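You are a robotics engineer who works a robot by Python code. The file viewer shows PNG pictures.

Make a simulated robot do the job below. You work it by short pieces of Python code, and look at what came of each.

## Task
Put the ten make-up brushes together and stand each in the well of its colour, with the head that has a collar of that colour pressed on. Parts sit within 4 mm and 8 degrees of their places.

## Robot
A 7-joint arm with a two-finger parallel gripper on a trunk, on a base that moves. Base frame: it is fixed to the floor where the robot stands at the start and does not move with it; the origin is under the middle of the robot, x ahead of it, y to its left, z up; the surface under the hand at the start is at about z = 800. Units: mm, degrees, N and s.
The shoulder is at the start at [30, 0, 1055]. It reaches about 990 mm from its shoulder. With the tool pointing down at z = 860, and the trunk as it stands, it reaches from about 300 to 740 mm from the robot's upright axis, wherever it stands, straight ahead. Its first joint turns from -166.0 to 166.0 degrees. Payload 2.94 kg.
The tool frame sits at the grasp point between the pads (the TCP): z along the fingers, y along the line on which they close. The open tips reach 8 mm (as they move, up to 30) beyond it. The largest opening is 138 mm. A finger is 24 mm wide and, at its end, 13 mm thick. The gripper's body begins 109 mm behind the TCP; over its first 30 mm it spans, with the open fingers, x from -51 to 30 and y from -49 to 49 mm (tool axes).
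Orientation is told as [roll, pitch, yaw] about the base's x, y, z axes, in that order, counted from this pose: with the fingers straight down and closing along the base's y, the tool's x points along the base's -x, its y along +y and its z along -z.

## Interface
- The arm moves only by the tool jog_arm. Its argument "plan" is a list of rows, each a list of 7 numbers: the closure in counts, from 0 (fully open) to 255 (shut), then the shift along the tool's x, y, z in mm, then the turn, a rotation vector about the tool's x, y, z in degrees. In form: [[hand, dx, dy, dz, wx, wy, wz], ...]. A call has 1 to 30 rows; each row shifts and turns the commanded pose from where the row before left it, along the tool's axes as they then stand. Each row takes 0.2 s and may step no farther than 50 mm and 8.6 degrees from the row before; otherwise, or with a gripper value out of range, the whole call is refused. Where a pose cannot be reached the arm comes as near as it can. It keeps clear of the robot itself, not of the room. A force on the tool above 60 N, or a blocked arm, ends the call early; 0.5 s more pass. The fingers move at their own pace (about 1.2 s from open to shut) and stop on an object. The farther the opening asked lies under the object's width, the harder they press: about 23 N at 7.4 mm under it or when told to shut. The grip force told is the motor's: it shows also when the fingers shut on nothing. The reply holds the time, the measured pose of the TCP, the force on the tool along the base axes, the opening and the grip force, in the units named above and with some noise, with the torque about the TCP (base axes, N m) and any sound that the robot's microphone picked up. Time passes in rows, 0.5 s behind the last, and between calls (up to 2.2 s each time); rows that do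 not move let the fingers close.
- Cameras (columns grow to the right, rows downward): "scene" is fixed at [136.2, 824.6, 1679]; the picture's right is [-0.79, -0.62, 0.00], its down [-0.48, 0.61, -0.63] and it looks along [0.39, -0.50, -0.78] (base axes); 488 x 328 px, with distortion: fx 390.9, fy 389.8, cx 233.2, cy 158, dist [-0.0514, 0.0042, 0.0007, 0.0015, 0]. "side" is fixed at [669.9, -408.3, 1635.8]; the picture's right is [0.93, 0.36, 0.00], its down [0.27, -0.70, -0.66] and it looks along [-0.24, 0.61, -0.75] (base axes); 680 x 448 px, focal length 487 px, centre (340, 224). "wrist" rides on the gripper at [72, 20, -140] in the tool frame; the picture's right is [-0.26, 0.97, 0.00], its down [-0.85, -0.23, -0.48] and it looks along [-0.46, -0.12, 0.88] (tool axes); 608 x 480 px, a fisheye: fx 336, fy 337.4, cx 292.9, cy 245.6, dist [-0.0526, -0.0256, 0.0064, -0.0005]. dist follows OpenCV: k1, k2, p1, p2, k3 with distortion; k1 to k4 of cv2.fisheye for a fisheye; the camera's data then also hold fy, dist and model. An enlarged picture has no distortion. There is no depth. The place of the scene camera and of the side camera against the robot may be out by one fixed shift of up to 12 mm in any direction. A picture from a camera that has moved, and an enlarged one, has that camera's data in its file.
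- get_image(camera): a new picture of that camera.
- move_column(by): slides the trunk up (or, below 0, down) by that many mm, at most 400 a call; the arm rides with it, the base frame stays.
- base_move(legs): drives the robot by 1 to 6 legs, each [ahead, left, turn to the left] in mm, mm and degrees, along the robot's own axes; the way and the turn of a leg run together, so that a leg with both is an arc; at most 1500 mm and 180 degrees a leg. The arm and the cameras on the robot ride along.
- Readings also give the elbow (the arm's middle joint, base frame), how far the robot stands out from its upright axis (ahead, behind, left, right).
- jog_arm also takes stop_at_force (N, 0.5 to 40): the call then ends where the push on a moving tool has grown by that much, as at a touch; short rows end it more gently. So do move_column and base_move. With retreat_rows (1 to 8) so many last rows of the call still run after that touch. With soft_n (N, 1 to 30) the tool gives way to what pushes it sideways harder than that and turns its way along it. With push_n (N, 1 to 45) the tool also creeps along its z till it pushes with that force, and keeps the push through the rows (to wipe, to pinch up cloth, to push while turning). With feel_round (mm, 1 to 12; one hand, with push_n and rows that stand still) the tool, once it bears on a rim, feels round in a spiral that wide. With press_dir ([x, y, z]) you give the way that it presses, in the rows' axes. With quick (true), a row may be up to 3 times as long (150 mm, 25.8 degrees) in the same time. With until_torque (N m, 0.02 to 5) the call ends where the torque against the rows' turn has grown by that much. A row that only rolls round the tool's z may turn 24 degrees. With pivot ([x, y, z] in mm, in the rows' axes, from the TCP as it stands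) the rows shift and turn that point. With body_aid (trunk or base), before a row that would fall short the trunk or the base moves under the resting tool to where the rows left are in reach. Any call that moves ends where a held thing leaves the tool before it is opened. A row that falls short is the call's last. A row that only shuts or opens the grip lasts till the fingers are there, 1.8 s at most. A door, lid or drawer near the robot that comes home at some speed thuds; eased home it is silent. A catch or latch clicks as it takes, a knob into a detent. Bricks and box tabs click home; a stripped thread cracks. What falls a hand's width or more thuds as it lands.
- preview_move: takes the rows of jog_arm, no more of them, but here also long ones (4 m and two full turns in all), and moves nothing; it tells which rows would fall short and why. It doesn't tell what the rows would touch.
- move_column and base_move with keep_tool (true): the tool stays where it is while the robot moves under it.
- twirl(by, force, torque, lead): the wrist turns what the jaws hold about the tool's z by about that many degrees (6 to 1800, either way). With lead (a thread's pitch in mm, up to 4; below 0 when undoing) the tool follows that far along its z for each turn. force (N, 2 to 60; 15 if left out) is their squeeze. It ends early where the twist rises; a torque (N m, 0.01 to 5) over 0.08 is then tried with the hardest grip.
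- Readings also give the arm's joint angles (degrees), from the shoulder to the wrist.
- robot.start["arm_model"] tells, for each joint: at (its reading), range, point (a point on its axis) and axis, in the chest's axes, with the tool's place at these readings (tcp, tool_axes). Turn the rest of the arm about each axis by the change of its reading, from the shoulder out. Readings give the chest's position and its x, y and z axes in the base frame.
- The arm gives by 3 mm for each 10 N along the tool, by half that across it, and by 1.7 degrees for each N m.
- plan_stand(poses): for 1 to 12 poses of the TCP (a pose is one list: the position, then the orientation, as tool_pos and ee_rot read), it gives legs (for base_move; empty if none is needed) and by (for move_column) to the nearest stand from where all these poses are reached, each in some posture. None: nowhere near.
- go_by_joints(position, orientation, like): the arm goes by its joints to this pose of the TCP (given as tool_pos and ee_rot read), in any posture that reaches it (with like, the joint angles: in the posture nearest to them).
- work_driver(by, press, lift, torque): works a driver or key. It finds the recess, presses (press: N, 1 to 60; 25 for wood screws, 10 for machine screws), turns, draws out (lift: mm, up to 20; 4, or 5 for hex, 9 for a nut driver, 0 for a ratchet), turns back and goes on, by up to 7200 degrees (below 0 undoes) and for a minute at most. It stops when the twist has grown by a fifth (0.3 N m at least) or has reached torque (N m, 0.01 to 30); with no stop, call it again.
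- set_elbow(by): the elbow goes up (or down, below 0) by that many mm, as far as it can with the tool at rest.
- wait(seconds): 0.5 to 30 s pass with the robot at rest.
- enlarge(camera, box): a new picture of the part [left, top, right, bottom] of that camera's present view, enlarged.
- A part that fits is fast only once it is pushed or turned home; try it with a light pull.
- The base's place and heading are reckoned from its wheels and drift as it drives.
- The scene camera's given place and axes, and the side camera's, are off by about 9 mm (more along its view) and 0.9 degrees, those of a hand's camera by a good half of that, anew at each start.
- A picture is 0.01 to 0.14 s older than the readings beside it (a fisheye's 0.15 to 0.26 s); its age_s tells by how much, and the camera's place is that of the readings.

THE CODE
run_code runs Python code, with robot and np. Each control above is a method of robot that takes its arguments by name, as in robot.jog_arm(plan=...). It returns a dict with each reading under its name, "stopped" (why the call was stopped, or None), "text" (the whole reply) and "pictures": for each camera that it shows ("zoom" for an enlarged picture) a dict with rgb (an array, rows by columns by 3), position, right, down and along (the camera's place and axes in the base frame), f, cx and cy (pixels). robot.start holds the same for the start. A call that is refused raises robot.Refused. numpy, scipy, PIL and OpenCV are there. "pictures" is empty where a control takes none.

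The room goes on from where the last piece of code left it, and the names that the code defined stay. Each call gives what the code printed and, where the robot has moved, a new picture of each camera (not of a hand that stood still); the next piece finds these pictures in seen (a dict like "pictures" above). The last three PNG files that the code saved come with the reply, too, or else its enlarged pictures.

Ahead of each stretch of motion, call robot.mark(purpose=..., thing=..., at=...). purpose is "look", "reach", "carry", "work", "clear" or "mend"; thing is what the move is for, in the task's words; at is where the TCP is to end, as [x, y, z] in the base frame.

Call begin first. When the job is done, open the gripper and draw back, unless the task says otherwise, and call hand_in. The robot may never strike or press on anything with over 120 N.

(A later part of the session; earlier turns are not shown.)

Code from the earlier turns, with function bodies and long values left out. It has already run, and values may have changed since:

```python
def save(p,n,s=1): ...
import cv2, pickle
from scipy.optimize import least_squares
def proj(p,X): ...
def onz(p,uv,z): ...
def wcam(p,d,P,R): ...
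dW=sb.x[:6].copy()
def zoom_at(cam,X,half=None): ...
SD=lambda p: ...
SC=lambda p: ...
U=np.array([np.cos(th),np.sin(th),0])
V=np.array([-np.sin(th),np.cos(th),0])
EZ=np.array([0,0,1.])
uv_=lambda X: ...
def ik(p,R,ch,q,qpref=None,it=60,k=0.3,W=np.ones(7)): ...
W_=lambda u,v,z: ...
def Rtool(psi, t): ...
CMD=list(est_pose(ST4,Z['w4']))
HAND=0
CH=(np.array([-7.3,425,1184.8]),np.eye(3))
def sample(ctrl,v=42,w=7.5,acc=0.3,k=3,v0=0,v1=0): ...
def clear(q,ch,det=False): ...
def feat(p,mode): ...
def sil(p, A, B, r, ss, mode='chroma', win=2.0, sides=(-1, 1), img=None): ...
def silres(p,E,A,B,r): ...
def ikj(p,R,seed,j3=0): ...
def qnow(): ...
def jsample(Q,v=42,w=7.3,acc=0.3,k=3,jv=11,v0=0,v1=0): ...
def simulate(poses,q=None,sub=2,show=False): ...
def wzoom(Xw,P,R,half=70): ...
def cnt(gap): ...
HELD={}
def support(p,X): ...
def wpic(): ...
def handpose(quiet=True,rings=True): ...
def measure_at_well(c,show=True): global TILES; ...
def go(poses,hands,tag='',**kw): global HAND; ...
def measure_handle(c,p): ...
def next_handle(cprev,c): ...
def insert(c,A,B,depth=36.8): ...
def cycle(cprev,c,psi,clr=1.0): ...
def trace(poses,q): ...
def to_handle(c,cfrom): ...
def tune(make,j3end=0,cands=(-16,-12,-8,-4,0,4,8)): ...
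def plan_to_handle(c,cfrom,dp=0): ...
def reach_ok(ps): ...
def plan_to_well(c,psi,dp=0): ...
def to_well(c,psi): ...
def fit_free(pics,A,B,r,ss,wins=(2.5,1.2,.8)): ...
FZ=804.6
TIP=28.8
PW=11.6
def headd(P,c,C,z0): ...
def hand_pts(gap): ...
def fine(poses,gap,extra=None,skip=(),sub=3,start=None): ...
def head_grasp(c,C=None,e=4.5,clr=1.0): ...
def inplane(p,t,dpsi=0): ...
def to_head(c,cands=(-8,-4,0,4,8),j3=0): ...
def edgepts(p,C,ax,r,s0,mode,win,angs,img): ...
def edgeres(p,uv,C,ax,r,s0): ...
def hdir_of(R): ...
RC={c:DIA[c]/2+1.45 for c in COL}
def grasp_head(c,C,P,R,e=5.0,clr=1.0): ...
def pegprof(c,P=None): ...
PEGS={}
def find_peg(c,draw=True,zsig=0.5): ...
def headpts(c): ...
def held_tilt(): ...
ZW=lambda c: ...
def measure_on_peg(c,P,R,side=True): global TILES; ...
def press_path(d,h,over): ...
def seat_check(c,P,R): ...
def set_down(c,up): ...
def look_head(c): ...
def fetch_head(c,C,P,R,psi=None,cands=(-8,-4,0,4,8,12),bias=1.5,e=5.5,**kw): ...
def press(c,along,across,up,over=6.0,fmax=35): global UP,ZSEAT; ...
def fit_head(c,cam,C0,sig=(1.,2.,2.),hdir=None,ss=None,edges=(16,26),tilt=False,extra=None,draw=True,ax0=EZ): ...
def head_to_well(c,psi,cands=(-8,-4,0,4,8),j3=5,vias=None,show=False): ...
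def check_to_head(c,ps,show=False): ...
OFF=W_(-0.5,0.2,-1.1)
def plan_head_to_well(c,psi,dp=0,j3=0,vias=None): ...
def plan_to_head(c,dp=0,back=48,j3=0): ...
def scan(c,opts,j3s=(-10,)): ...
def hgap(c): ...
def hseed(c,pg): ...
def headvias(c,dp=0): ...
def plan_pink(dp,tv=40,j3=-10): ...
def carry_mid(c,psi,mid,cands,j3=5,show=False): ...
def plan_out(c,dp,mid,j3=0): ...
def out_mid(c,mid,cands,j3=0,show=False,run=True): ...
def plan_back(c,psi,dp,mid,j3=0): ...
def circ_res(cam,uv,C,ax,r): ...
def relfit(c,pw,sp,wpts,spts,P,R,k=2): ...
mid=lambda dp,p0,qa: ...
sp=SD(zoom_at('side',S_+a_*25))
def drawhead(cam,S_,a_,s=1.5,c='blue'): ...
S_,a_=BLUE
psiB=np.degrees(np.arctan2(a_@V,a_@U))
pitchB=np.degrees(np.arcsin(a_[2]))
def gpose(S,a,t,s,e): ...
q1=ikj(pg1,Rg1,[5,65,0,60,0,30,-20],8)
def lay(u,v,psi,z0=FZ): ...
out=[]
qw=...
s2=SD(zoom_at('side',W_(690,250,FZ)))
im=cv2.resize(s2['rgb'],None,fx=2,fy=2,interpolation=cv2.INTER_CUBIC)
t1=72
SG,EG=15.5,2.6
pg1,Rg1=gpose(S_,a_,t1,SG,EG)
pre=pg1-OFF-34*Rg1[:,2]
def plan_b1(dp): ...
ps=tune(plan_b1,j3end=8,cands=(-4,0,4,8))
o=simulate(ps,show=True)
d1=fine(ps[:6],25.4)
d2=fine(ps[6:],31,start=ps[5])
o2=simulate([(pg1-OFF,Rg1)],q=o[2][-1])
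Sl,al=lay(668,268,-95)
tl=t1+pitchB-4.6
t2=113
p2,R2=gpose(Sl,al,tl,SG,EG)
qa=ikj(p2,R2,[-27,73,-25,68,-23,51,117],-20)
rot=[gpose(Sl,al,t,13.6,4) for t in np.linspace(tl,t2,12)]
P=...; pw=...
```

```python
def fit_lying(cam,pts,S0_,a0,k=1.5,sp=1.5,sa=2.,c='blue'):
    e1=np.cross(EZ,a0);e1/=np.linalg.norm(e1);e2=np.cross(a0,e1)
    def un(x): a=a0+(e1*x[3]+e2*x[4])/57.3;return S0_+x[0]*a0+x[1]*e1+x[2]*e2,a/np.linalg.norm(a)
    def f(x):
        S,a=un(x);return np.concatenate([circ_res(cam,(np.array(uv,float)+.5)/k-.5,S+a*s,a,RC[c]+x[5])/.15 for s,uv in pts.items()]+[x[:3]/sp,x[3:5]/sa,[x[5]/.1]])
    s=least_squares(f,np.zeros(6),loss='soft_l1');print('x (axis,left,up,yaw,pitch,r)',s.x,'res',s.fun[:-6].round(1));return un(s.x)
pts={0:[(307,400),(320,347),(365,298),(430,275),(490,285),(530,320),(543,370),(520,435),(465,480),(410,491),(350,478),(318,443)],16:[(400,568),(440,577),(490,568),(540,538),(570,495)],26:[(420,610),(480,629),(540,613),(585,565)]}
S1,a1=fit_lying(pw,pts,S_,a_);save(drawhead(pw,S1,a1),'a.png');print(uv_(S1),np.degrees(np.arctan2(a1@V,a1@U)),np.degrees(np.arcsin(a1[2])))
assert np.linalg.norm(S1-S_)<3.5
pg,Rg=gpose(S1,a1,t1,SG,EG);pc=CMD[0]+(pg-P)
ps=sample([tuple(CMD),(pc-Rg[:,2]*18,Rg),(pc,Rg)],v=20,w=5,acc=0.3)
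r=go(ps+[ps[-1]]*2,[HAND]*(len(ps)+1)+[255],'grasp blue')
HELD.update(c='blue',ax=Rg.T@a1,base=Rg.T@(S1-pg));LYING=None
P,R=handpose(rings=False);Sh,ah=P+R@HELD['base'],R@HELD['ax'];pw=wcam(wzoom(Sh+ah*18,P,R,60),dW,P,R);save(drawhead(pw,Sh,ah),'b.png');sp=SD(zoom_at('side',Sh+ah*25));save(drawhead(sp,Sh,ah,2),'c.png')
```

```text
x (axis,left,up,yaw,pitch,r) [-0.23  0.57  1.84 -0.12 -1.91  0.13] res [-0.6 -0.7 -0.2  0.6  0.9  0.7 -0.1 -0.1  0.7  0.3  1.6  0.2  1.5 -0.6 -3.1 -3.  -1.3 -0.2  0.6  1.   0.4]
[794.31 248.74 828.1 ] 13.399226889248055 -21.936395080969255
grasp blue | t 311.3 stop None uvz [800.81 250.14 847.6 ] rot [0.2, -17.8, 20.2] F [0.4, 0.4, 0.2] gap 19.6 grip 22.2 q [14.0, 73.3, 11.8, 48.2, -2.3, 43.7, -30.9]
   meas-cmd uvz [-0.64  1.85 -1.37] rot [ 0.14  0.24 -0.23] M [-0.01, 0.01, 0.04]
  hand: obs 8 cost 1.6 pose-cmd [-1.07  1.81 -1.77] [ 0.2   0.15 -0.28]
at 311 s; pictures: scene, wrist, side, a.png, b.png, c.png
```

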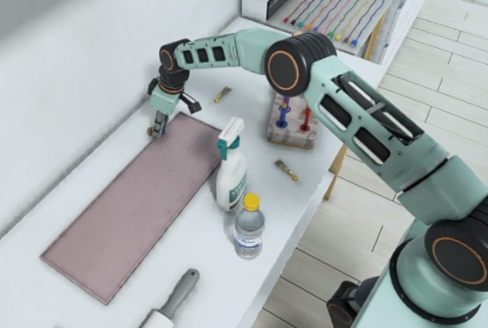

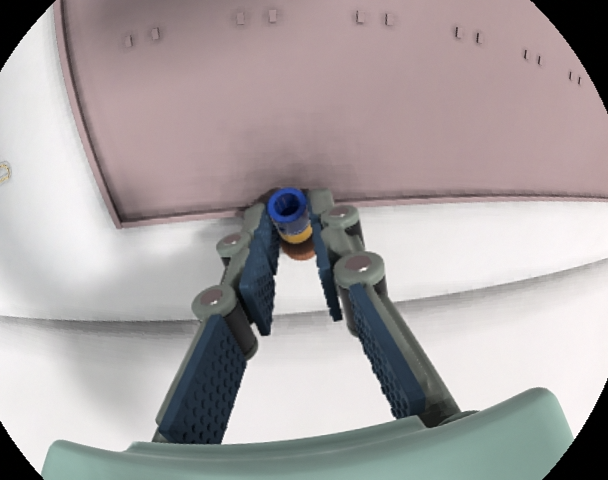

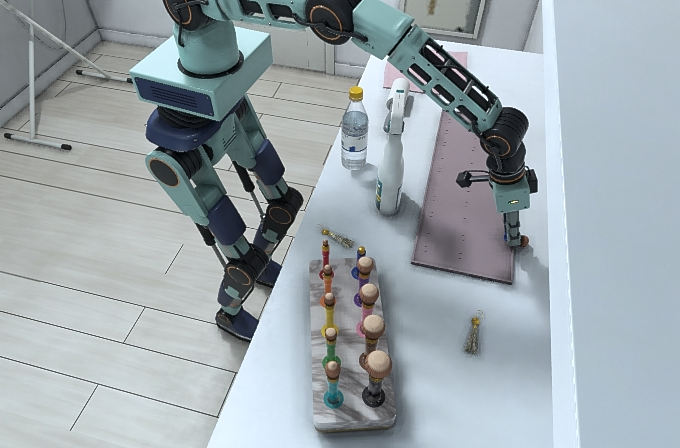

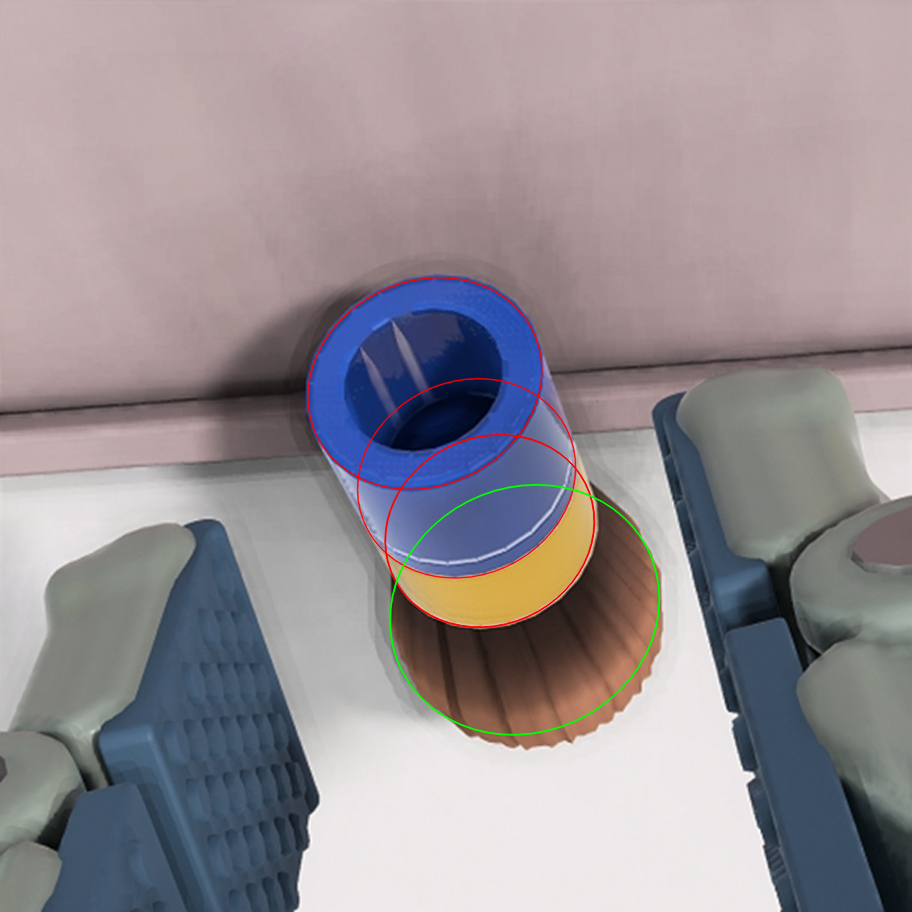

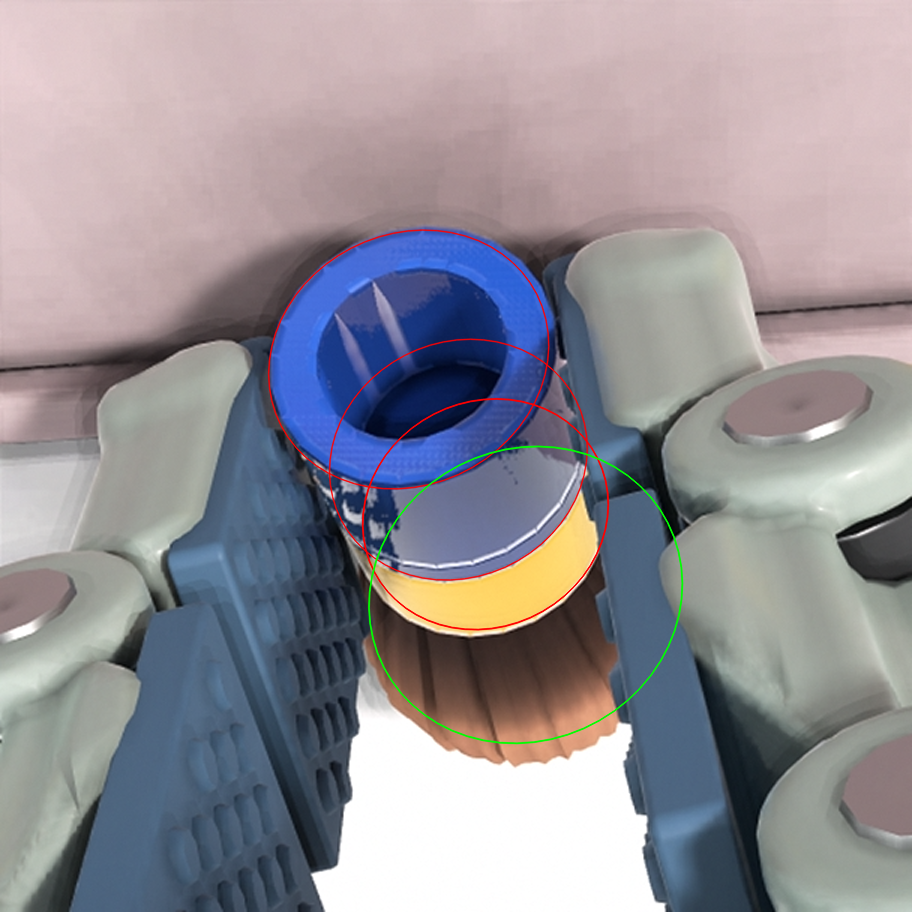

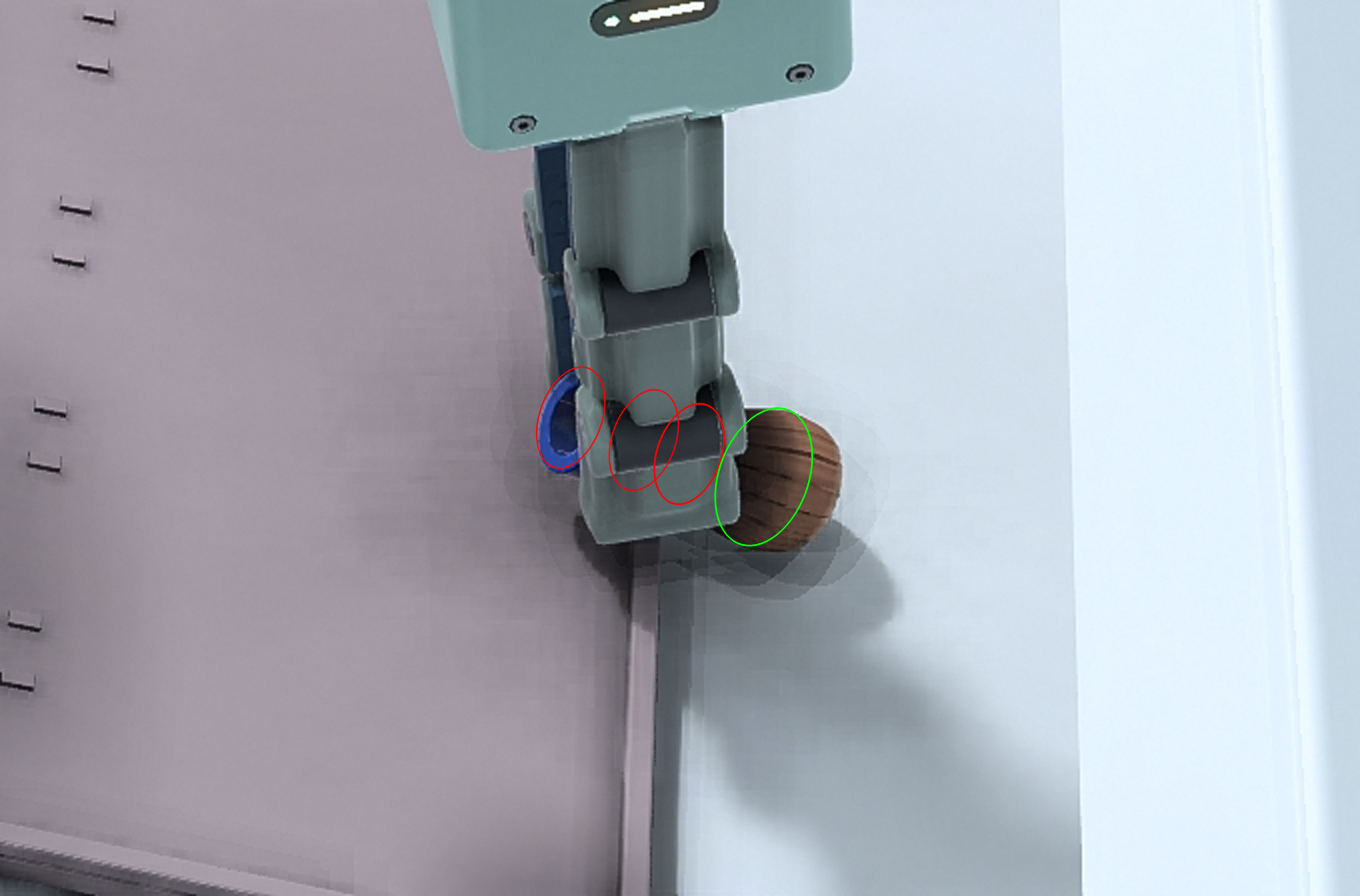

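```python
a1b=a1*[1,1,0];a1b=a1b/np.linalg.norm(a1b)*np.cos(np.radians(20.8))-EZ*np.sin(np.radians(20.8));Gm=S1+a1*10
HELD.update(ax=Rg.T@a1b,base=Rg.T@(Gm-a1b*10-EZ*.5-pg))
th1=np.degrees(np.arccos(HELD['ax'][2]));tl=th1-4.6;print(th1,tl)
Sl,al=lay(668,268,-95);Rl=Rtool(-95,tl);pl=Sl-Rl@HELD['base'];print('pitch',np.degrees(np.arcsin((Rl@HELD['ax'])[2])),'finger corner over floor',(pl+Rl@[PW,0,TIP])[2]-FZ)
prel=pl-OFF+EZ*7
def plan_b2(j3):
    qa=qnow();p0,R0_=CMD;qe=ikj(prel,Rl,[-23,73,-20,67,-28,55,121],j3)
    Q=[qa,ikj(p0-R0_[:,2]*35,R0_,qa,qa[2]),ikj(W_(765,258,905),Rtool(-20,70),qa,0),ikj(W_(700,280,900),Rtool(-72,58),qe,j3*.7),ikj(prel+EZ*30,Rl,qe,j3),qe]
    return jsample(Q,v=40,w=8,jv=13)
ps=tune(plan_b2,j3end=-20,cands=(-20,));o=simulate(ps,show=True);d=fine(ps,19.6,headpts('blue'));d=fine(ps[2:],19.6,headpts('blue'),start=ps[1])
if o[0]>35 and o[1]<.5 and min(d.values())>3 and reach_ok(ps) and len(ps)<=30:
    robot.mark(purpose='mend',thing='blue head',at=pl.round().tolist())
    r=go(ps,255,'carry blue to tray')
    P,R=handpose(rings=False);Sh,ah=P+R@HELD['base'],R@HELD['ax'];pw=wcam(wzoom(Sh+ah*18,P,R,60),dW,P,R);save(drawhead(pw,Sh,ah),'b.png');sp=SD(zoom_at('side',Sh+ah*25));save(drawhead(sp,Sh,ah,2),'c.png')
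    print(uv_(Sh),np.degrees(np.arcsin(ah[2])))
```

```text
51.199999999999996 46.599999999999994
pitch 4.600000000000004 finger corner over floor 1.1466273592424159
  tuned -20 rows 18
    [799. 248. 856.] [ 14.  72.  12.  49.  -2.  44. -31.]
    [793. 250. 871.] [ 13.  69.  10.  53.  -2.  42. -27.]
    [786. 254. 880.] [ 11.  66.   7.  58.  -2.  41. -19.]
    [777. 258. 884.] [  8.  63.   3.  62.  -1.  39. -10.]
    [768. 262. 886.] [ 5. 61. -1. 65. -0. 37. -0.]
    [759. 266. 887.] [ 1. 60. -6. 68.  1. 36.  9.]
    [749. 270. 887.] [ -4.  59. -10.  71.   1.  35.  18.]
    [740. 273. 886.] [ -8.  59. -15.  73.   2.  35.  28.]
    [730. 276. 886.] [-12.  59. -20.  75.   3.  35.  37.]
    [720. 277. 885.] [-17.  60. -25.  76.   4.  35.  46.]
    [711. 279. 884.] [-21.  61. -29.  77.   4.  36.  55.]
    [703. 279. 882.] [-25.  63. -34.  77.   5.  38.  64.]
    [695. 279. 881.] [-29.  66. -38.  76.   6.  41.  73.]
    [688. 279. 878.] [-32.  69. -42.  75.   7.  44.  81.]
    [680. 280. 873.] [-35.  73. -46.  72.   7.  48.  90.]
    [674. 282. 865.] [-36.  77. -48.  70.   8.  51.  97.]
    [670. 283. 850.] [-37.  80. -49.  68.   8.  53. 101.]
    [670. 283. 843.] [-37.  81. -49.  67.   9.  53. 101.]
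  sim {'spray': 59, 'water': 118, 'wall': 105, 'shelf': 97} err 0.0 end [-37.  81. -49.  67.   9.  53. 101.] j3 -49.0 12.0
  fine {'table': 3.2, 'tray': 6.6, 'rim': 1.7}
  fine {'table': 11.2, 'tray': 6.6, 'rim': 15.0}
carry blue to tray | t 315.4 stop None uvz [670.64 285.18 843.4 ] rot [0.2, -43.2, -87.8] F [-0.1, 0.1, 0.1] gap 19.6 grip 23.2 q [-37.0, 81.1, -48.4, 67.5, 8.5, 52.8, 101.4]
   meas-cmd uvz [0.77 1.68 0.66] rot [ 0.19 -0.16  0.24] M [-0.01, 0.03, 0.02]
  hand: obs 0 cost 0.0 pose-cmd [-0.02  1.97 -0.14] [ 0.18 -0.12  0.21]
[669.67 282.79 821.98] 4.407544235581781
at 315 s; pictures: scene, wrist, side, b.png, c.png
```

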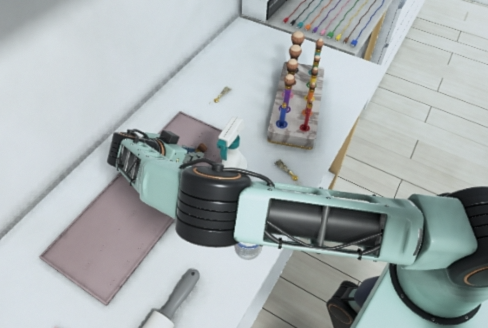

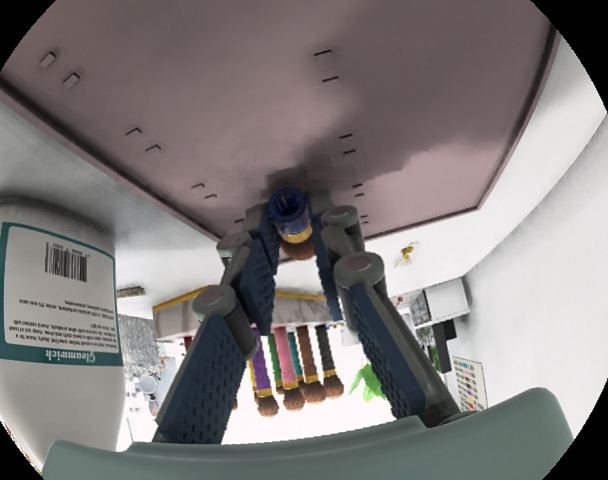

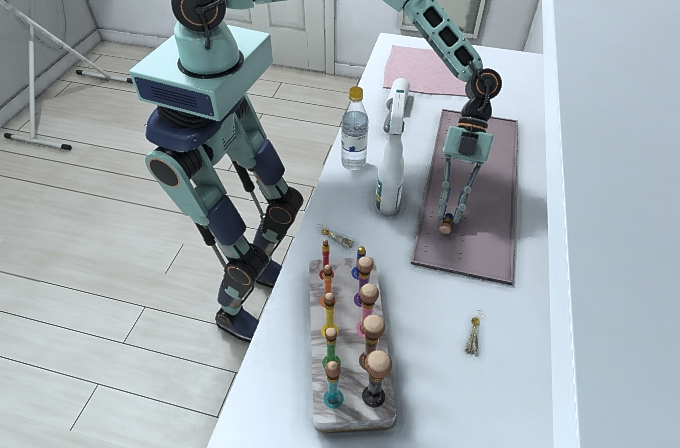

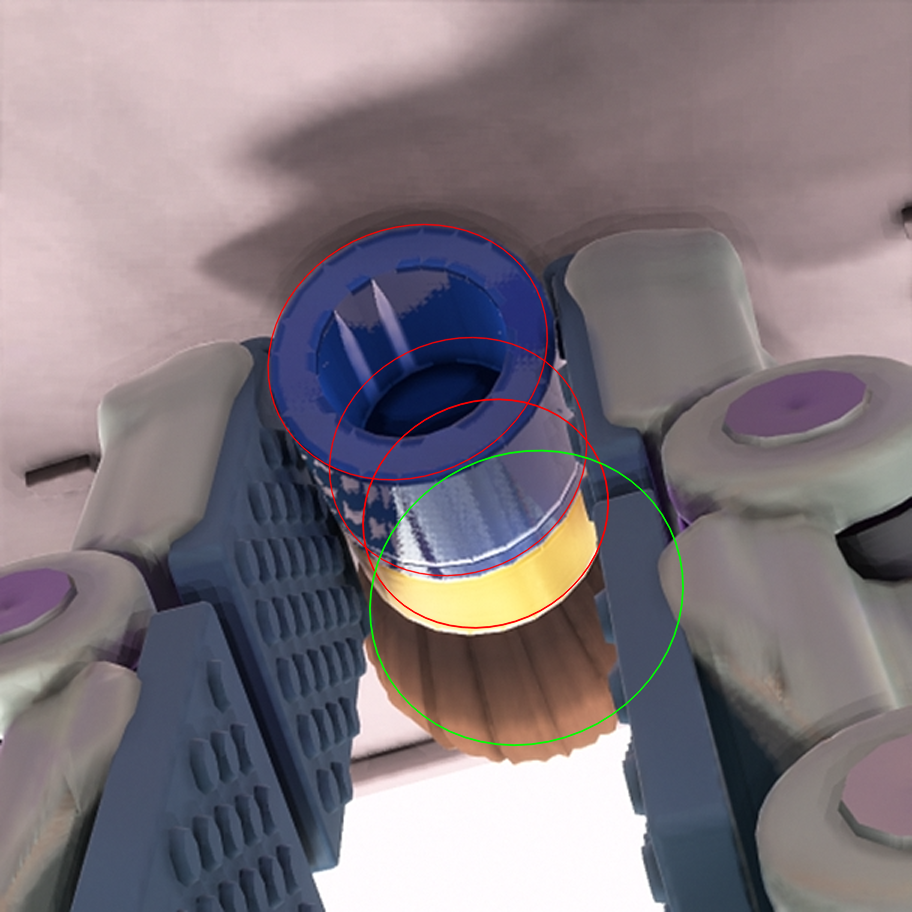

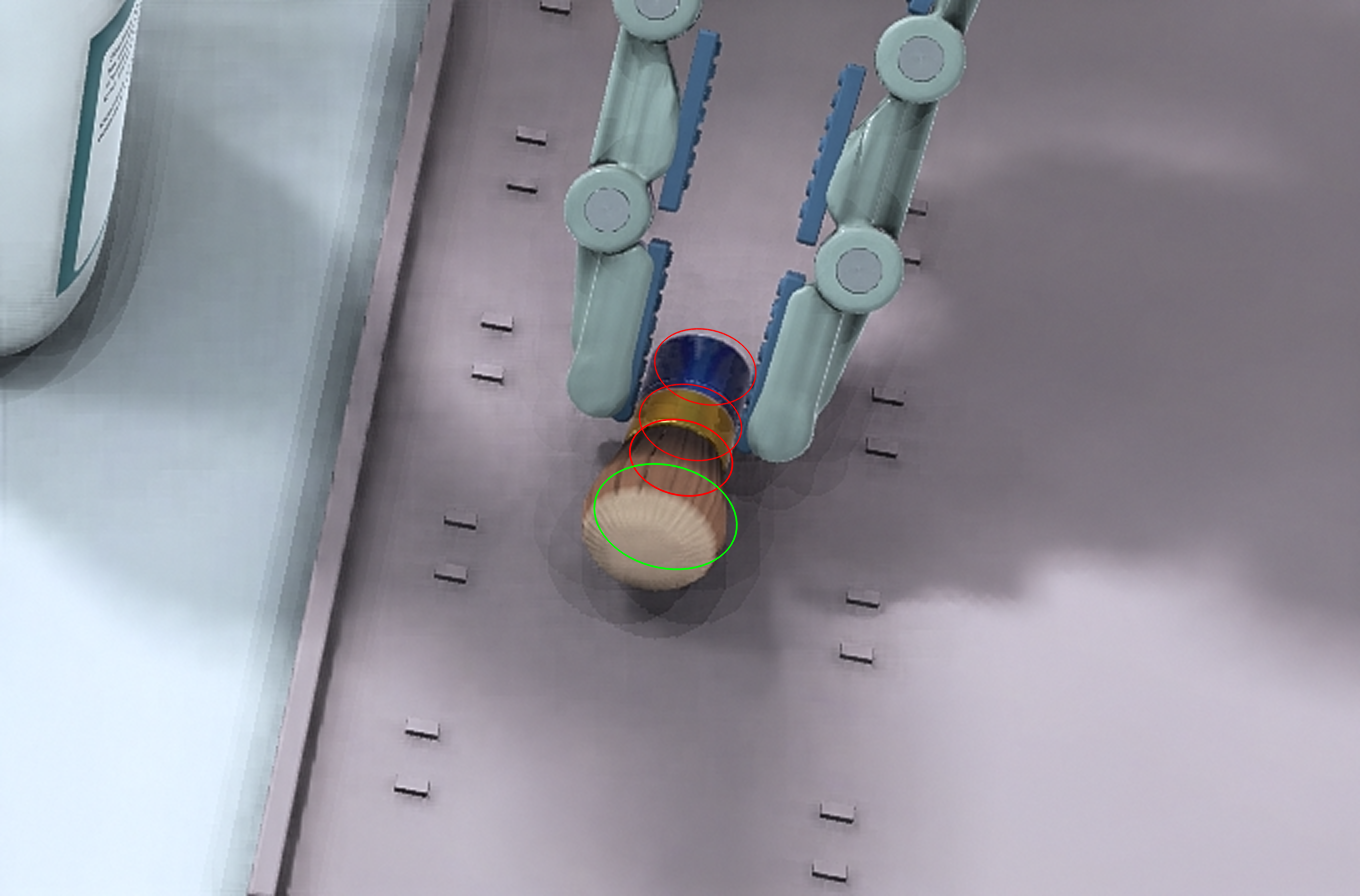

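```python
p0,R0_=CMD;zb=p0[2]
robot.mark(purpose='mend',thing='blue head',at=(p0-EZ*8).round().tolist())
r=go([(p0-EZ*z,R0_) for z in(2.5,4.5,6,7.2,8.4,9.4,10.4)],255,'lay blue',stop_at_force=2.0);print(r['text']);print('down',zb-CMD[0][2])
P,R=handpose(rings=False);Sh,ah=P+R@HELD['base'],R@HELD['ax'];pw=wcam(wzoom(Sh+ah*18,P,R,60),dW,P,R);save(drawhead(pw,Sh,ah),'b.png');sp=SD(zoom_at('side',Sh+ah*25));save(drawhead(sp,Sh,ah,2),'c.png')
print(uv_(Sh),np.degrees(np.arcsin(ah[2])))
```

```text
lay blue | t 317.1 stop stopped in row 6: the force on the tool changed by as much as was asked; the commanded pose now lies on the row's line, as far along as the tool got uvz [668.68 284.81 835.1 ] rot [0.1, -43.2, -87.8] F [-0.6, 1.2, -0.2] gap 19.6 grip 23.0 q [-36.8, 81.7, -48.2, 67.1, 8.6, 52.6, 101.7]
   meas-cmd uvz [-1.19  1.32  0.  ] rot [ 0.19 -0.09  0.18] M [0.0, -0.01, 0.0]
time_s: 317.1
tool_pos: [628.4, 365.2, 835.1]
ee_rot: [0.1, -43.2, -87.8]
wrist_force: [-0.6, 1.2, -0.2]
moment: [0.0, -0.01, 0.0]
finger_gap: 19.6
grip_force: 23.0
joint angles: [-36.8, 81.7, -48.2, 67.1, 8.6, 52.6, 101.7]
elbow: [324.9, 618.9, 1215.5]
joints allow a turn about the tool's z of: [90.0, -310.0]
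trunk travel left (down, up): [-406.0, 48.0]
robot x, y, heading: [-8.2, 426.5, 0.0]
stands out: [681.0, 283.0, 283.0, 283.0]
chest position: [-6.9, 425.5, 1184.9]
chest axes: [[1.0, -0.0008, 0.0], [0.0008, 1.0, 0.0], [0.0, 0.0, 1.0]]
stopped in row 6: the force on the tool changed by as much as was asked; the commanded pose now lies on the row's line, as far along as the tool got
down 7.642193008537447
  hand: obs 0 cost 0.0 pose-cmd [-0.88  1.96  0.54] [ 0.17 -0.06  0.27]
[668.79 282.78 815.  ] 4.421319207372563
at 317 s; pictures: scene, wrist, side, b.png, c.png
```

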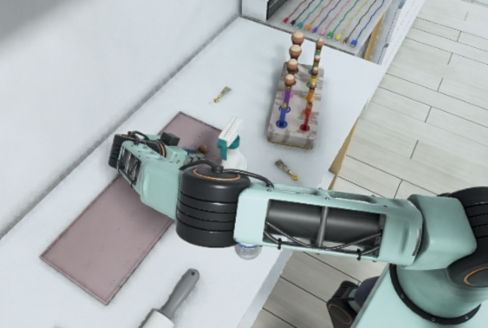

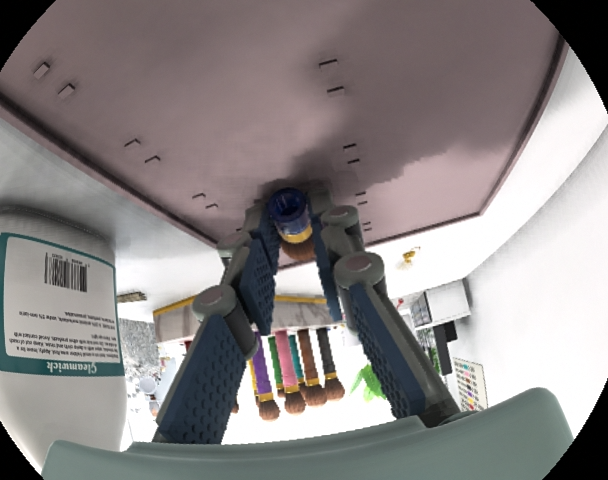

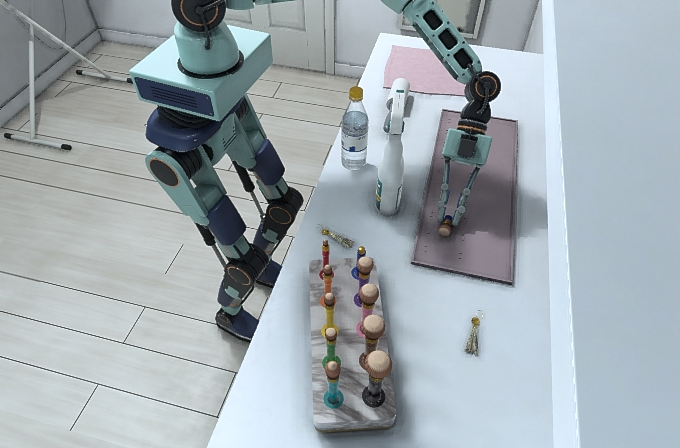

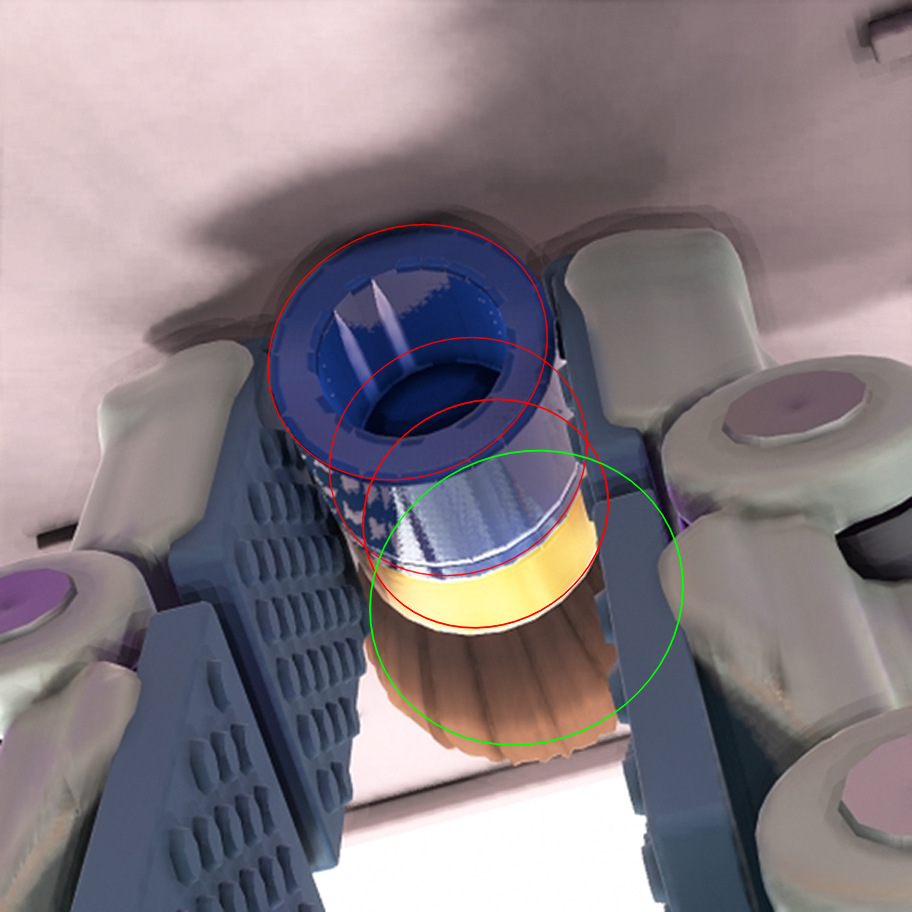

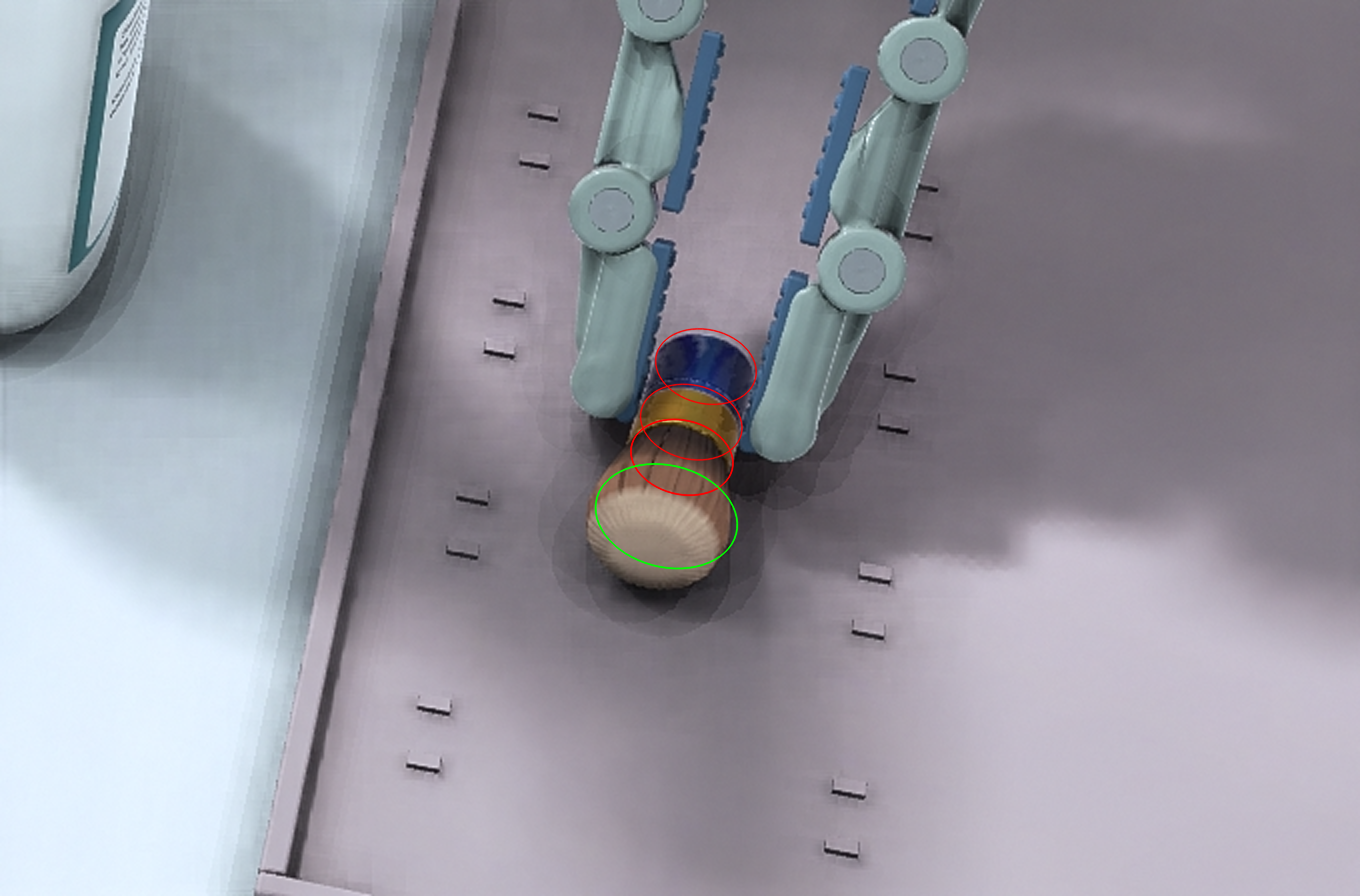

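```python
p0,R0_=CMD;Sc=p0+R0_@HELD['base'];ac=R0_@HELD['ax'];fl=Sc[2]-9.42;t2=114
n=13;rot=[]
for i in range(1,n+1):
    x=i/n;k=x*x*(3-2*x)*.6+.4*x;t=tl+(t2-tl)*k
    g0=gpose(Sc,ac,tl,SG,EG)[0];p,Rr=gpose(Sc,ac,t,SG+(13.8-SG)*k,EG+(4.5-EG)*k)
    p=p+(p0-g0)*(1-k)+EZ*(2.0*min(1,i/2)+1.5*np.sin(np.pi*k));rot.append((p,Rr))
print([round(min((p+Rr@[sx*PW,0,TIP])[2] for sx in(-1,1))-fl,1) for p,Rr in [(p0,R0_)]+rot])
o=simulate(rot,show=True)
if o[0]>35 and o[1]<.5 and reach_ok(rot):
    robot.mark(purpose='mend',thing='blue head',at=rot[-1][0].round().tolist())
    r=go([(p0,R0_)]*2+rot,cnt(30),'swing over blue')
    P,R=handpose(rings=False);Sh,ah=Sc+OFF,ac;pw=wcam(wzoom(Sh+ah*18,P,R,70),dW,P,R);save(drawhead(pw,Sh,ah),'b.png');sp=SD(zoom_at('side',Sh+ah*25));sc=SC(zoom_at('scene',Sh+ah*25));save(drawhead(sp,Sh,ah,2),'c.png');save(drawhead(sc,Sh,ah,2),'a.png')
```

```text
[np.float64(1.1), np.float64(2.6), np.float64(4.3), np.float64(5.1), np.float64(6.1), np.float64(7.2), np.float64(8.3), np.float64(9.3), np.float64(10.1), np.float64(8.4), np.float64(6.8), np.float64(5.5), np.float64(4.4), np.float64(3.7)]
    [670. 283. 837.] [-35.  80. -47.  68.   9.  52. 100.]
    [670. 281. 839.] [-33.  77. -45.  69.  11.  50.  97.]
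    [670. 279. 841.] [-30.  74. -42.  71.  12.  48.  93.]
    [669. 277. 842.] [-27.  71. -39.  73.  14.  47.  88.]
    [669. 275. 843.] [-22.  68. -35.  73.  17.  46.  82.]
    [669. 272. 844.] [-16.  65. -30.  73.  20.  47.  77.]
    [669. 269. 844.] [-10.  64. -26.  73.  23.  48.  71.]
    [668. 266. 844.] [ -5.  63. -21.  71.  25.  50.  66.]
    [668. 264. 843.] [  1.  64. -17.  69.  28.  53.  61.]
    [668. 262. 843.] [  5.  65. -14.  67.  30.  56.  57.]
    [668. 260. 841.] [  9.  67. -12.  64.  32.  59.  55.]
    [668. 258. 841.] [ 12.  68. -10.  61.  34.  62.  53.]
    [668. 257. 840.] [14. 70. -9. 59. 35. 65. 52.]
  sim {'spray': 49, 'water': 116, 'wall': 187, 'shelf': 122} err 0.0 end [14. 70. -9. 59. 35. 65. 52.] j3 -47.0 -9.0
swing over blue | t 320.9 stop None uvz [667.59 258.25 841.6 ] rot [0.2, 24.3, -87.8] F [0.6, 0.2, -0.6] gap 29.8 grip 0.1 q [13.7, 69.3, -8.3, 60.0, 34.4, 64.3, 51.5]
   meas-cmd uvz [0.02 1.04 1.82] rot [ 0.28 -0.21  0.03] M [0.04, -0.02, -0.04]
  hand: obs 0 cost 0.0 pose-cmd [0.   1.79 1.33] [ 0.26 -0.19  0.11]
at 321 s; pictures: scene, wrist, side, b.png, c.png, a.png
```

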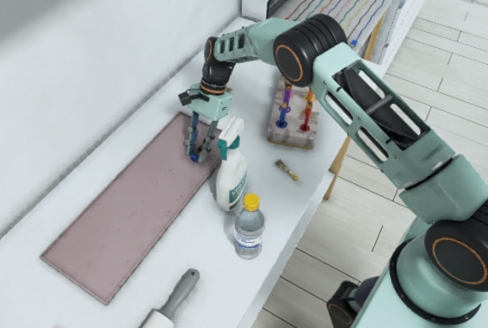

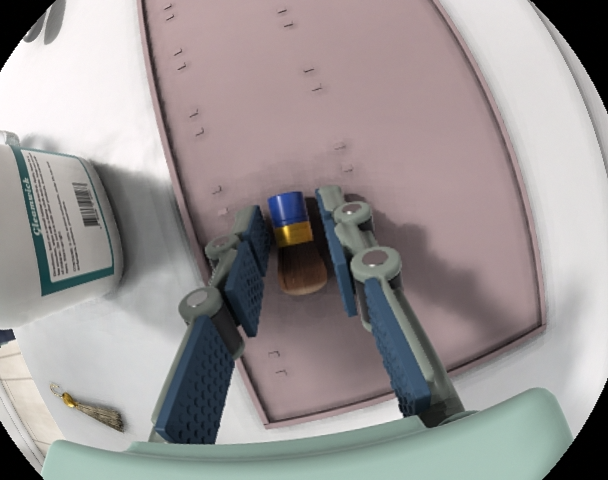

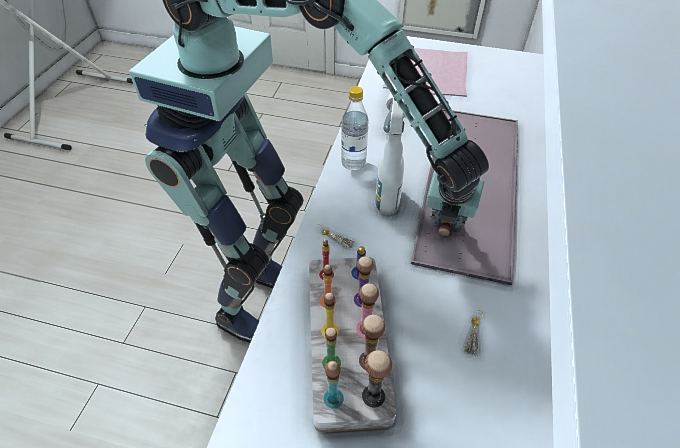

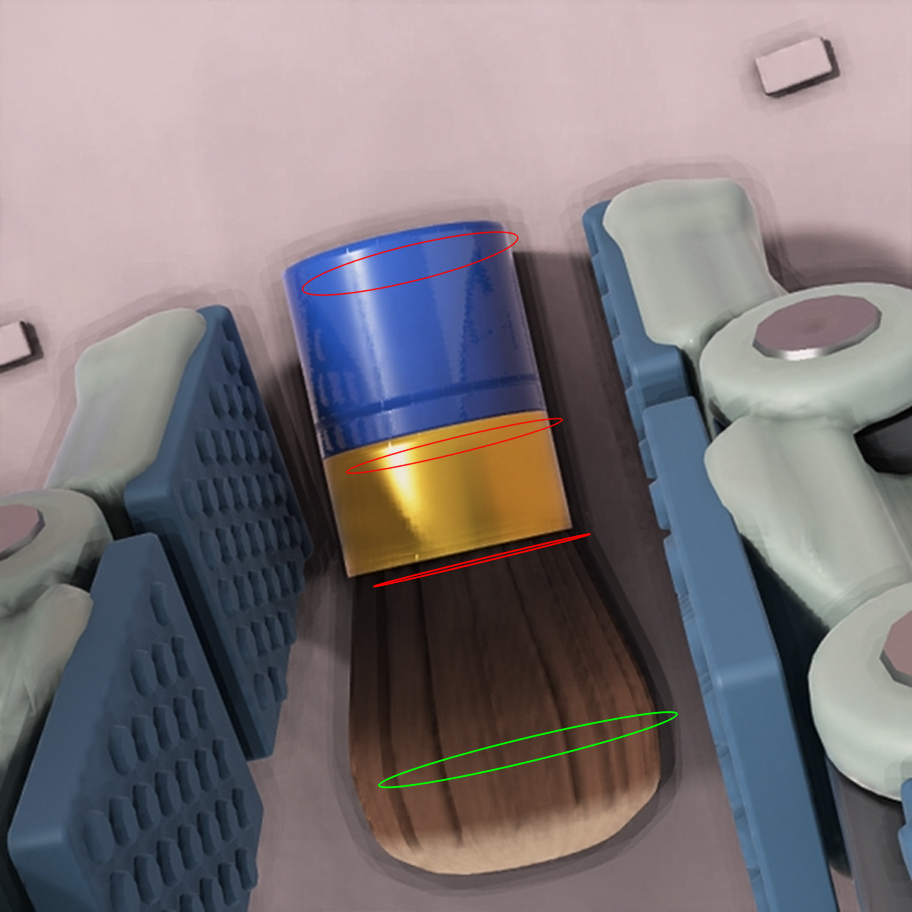

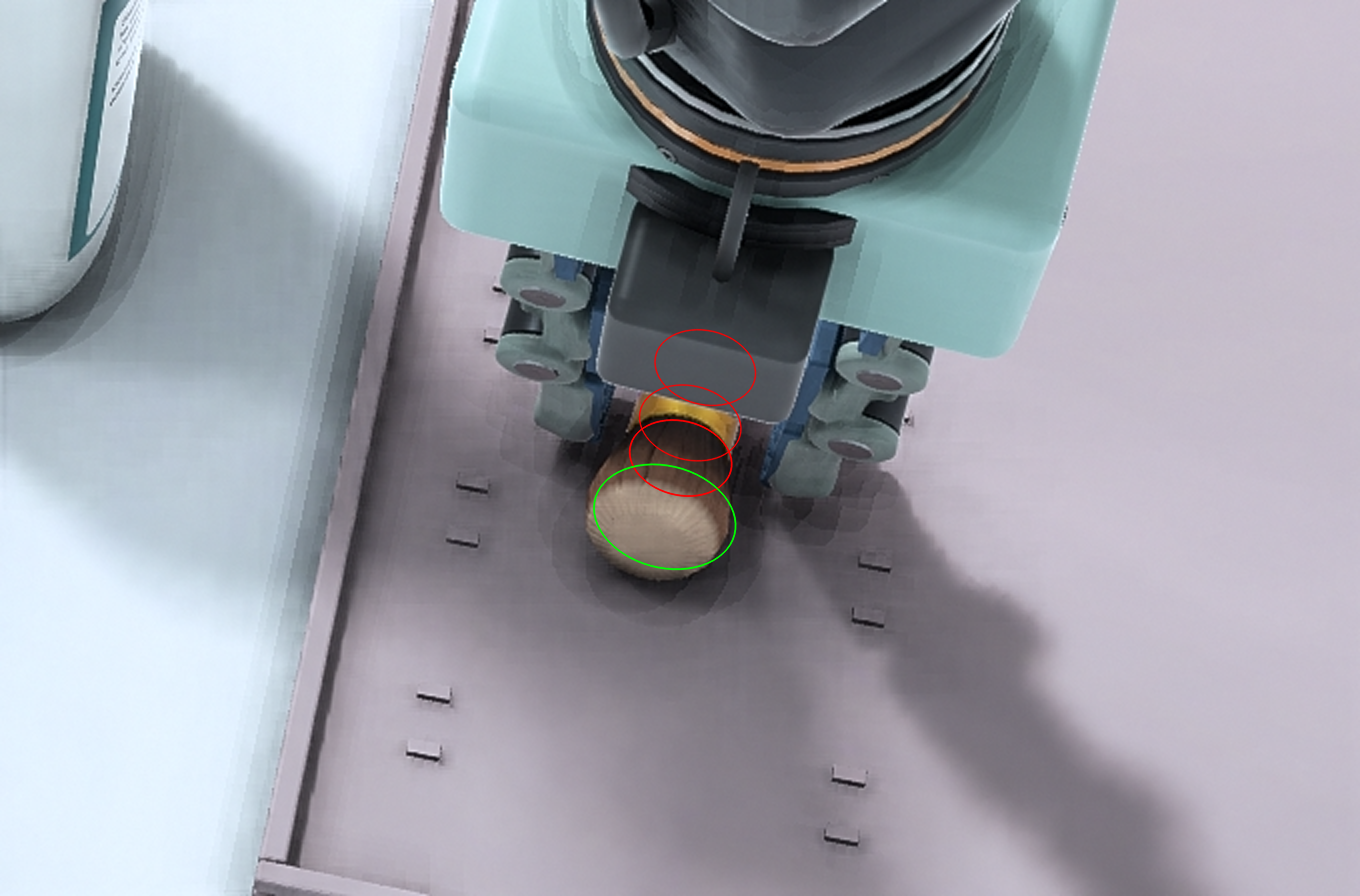

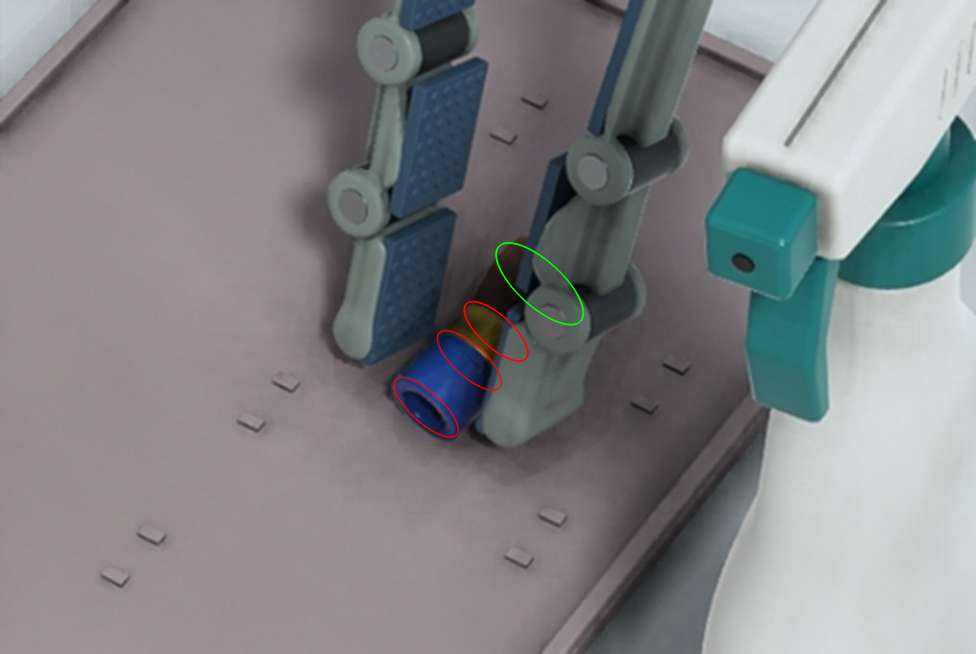

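```python
P,R=CMD[0]+OFF,CMD[1];pw=wcam(wzoom(Sh+ah*18,P,R,70),dW,P,R)
def fit_lying2(cam,S0_,a0,sp=(2,2,1.),sa=(3,1),c='blue',edges=(0,16,26)):
    e1=np.cross(EZ,a0);e1/=np.linalg.norm(e1);e2=np.cross(a0,e1);img=feat(cam,'lum');x=np.zeros(6)
    def un(x): a=a0+(e1*x[3]+e2*x[4])/57.3;return S0_+x[0]*a0+x[1]*e1+x[2]*e2,a/np.linalg.norm(a)
    for win in(2.5,1.2,.7):
        S,a=un(x);r_=RC[c]+x[5];E=sil(cam,S,S+a*26,r_,np.arange(2,25,1.),win=win,img=img);EP=[edgepts(cam,S,a,r_,s,'lum',min(win,1.8),(-35,-20,-7,7,20,35),img) for s in edges]
        def f(y):
            S,a=un(y);return np.concatenate([silres(cam,E,S,S+a*26,RC[c]+y[5])]+[edgeres(cam,e,S,a,RC[c]+y[5],s) for e,s in zip(EP,edges)]+[y[:3]/sp*.2,y[3:5]/sa*.2,[(y[5]-.08)*2]])
        s_=least_squares(f,x,loss='soft_l1',f_scale=.12);x=s_.x
    print('x (axis,left,up,yaw,pitch,r)',x,'res',np.median(abs(s_.fun)).round(2));return un(x)
S2,a2=fit_lying2(pw,Sc+OFF,ac);save(drawhead(pw,S2,a2),'a.png')
print(uv_(S2),np.degrees(np.arctan2(a2@V,a2@U)),np.degrees(np.arcsin(a2[2])))
```

```text
x (axis,left,up,yaw,pitch,r) [ 0.59 -1.22 -0.27 -1.4   0.12  0.19] res 0.02
[667.87 280.44 813.15] -96.4002896732858 4.722862913008576
at 321 s; pictures: a.png
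```

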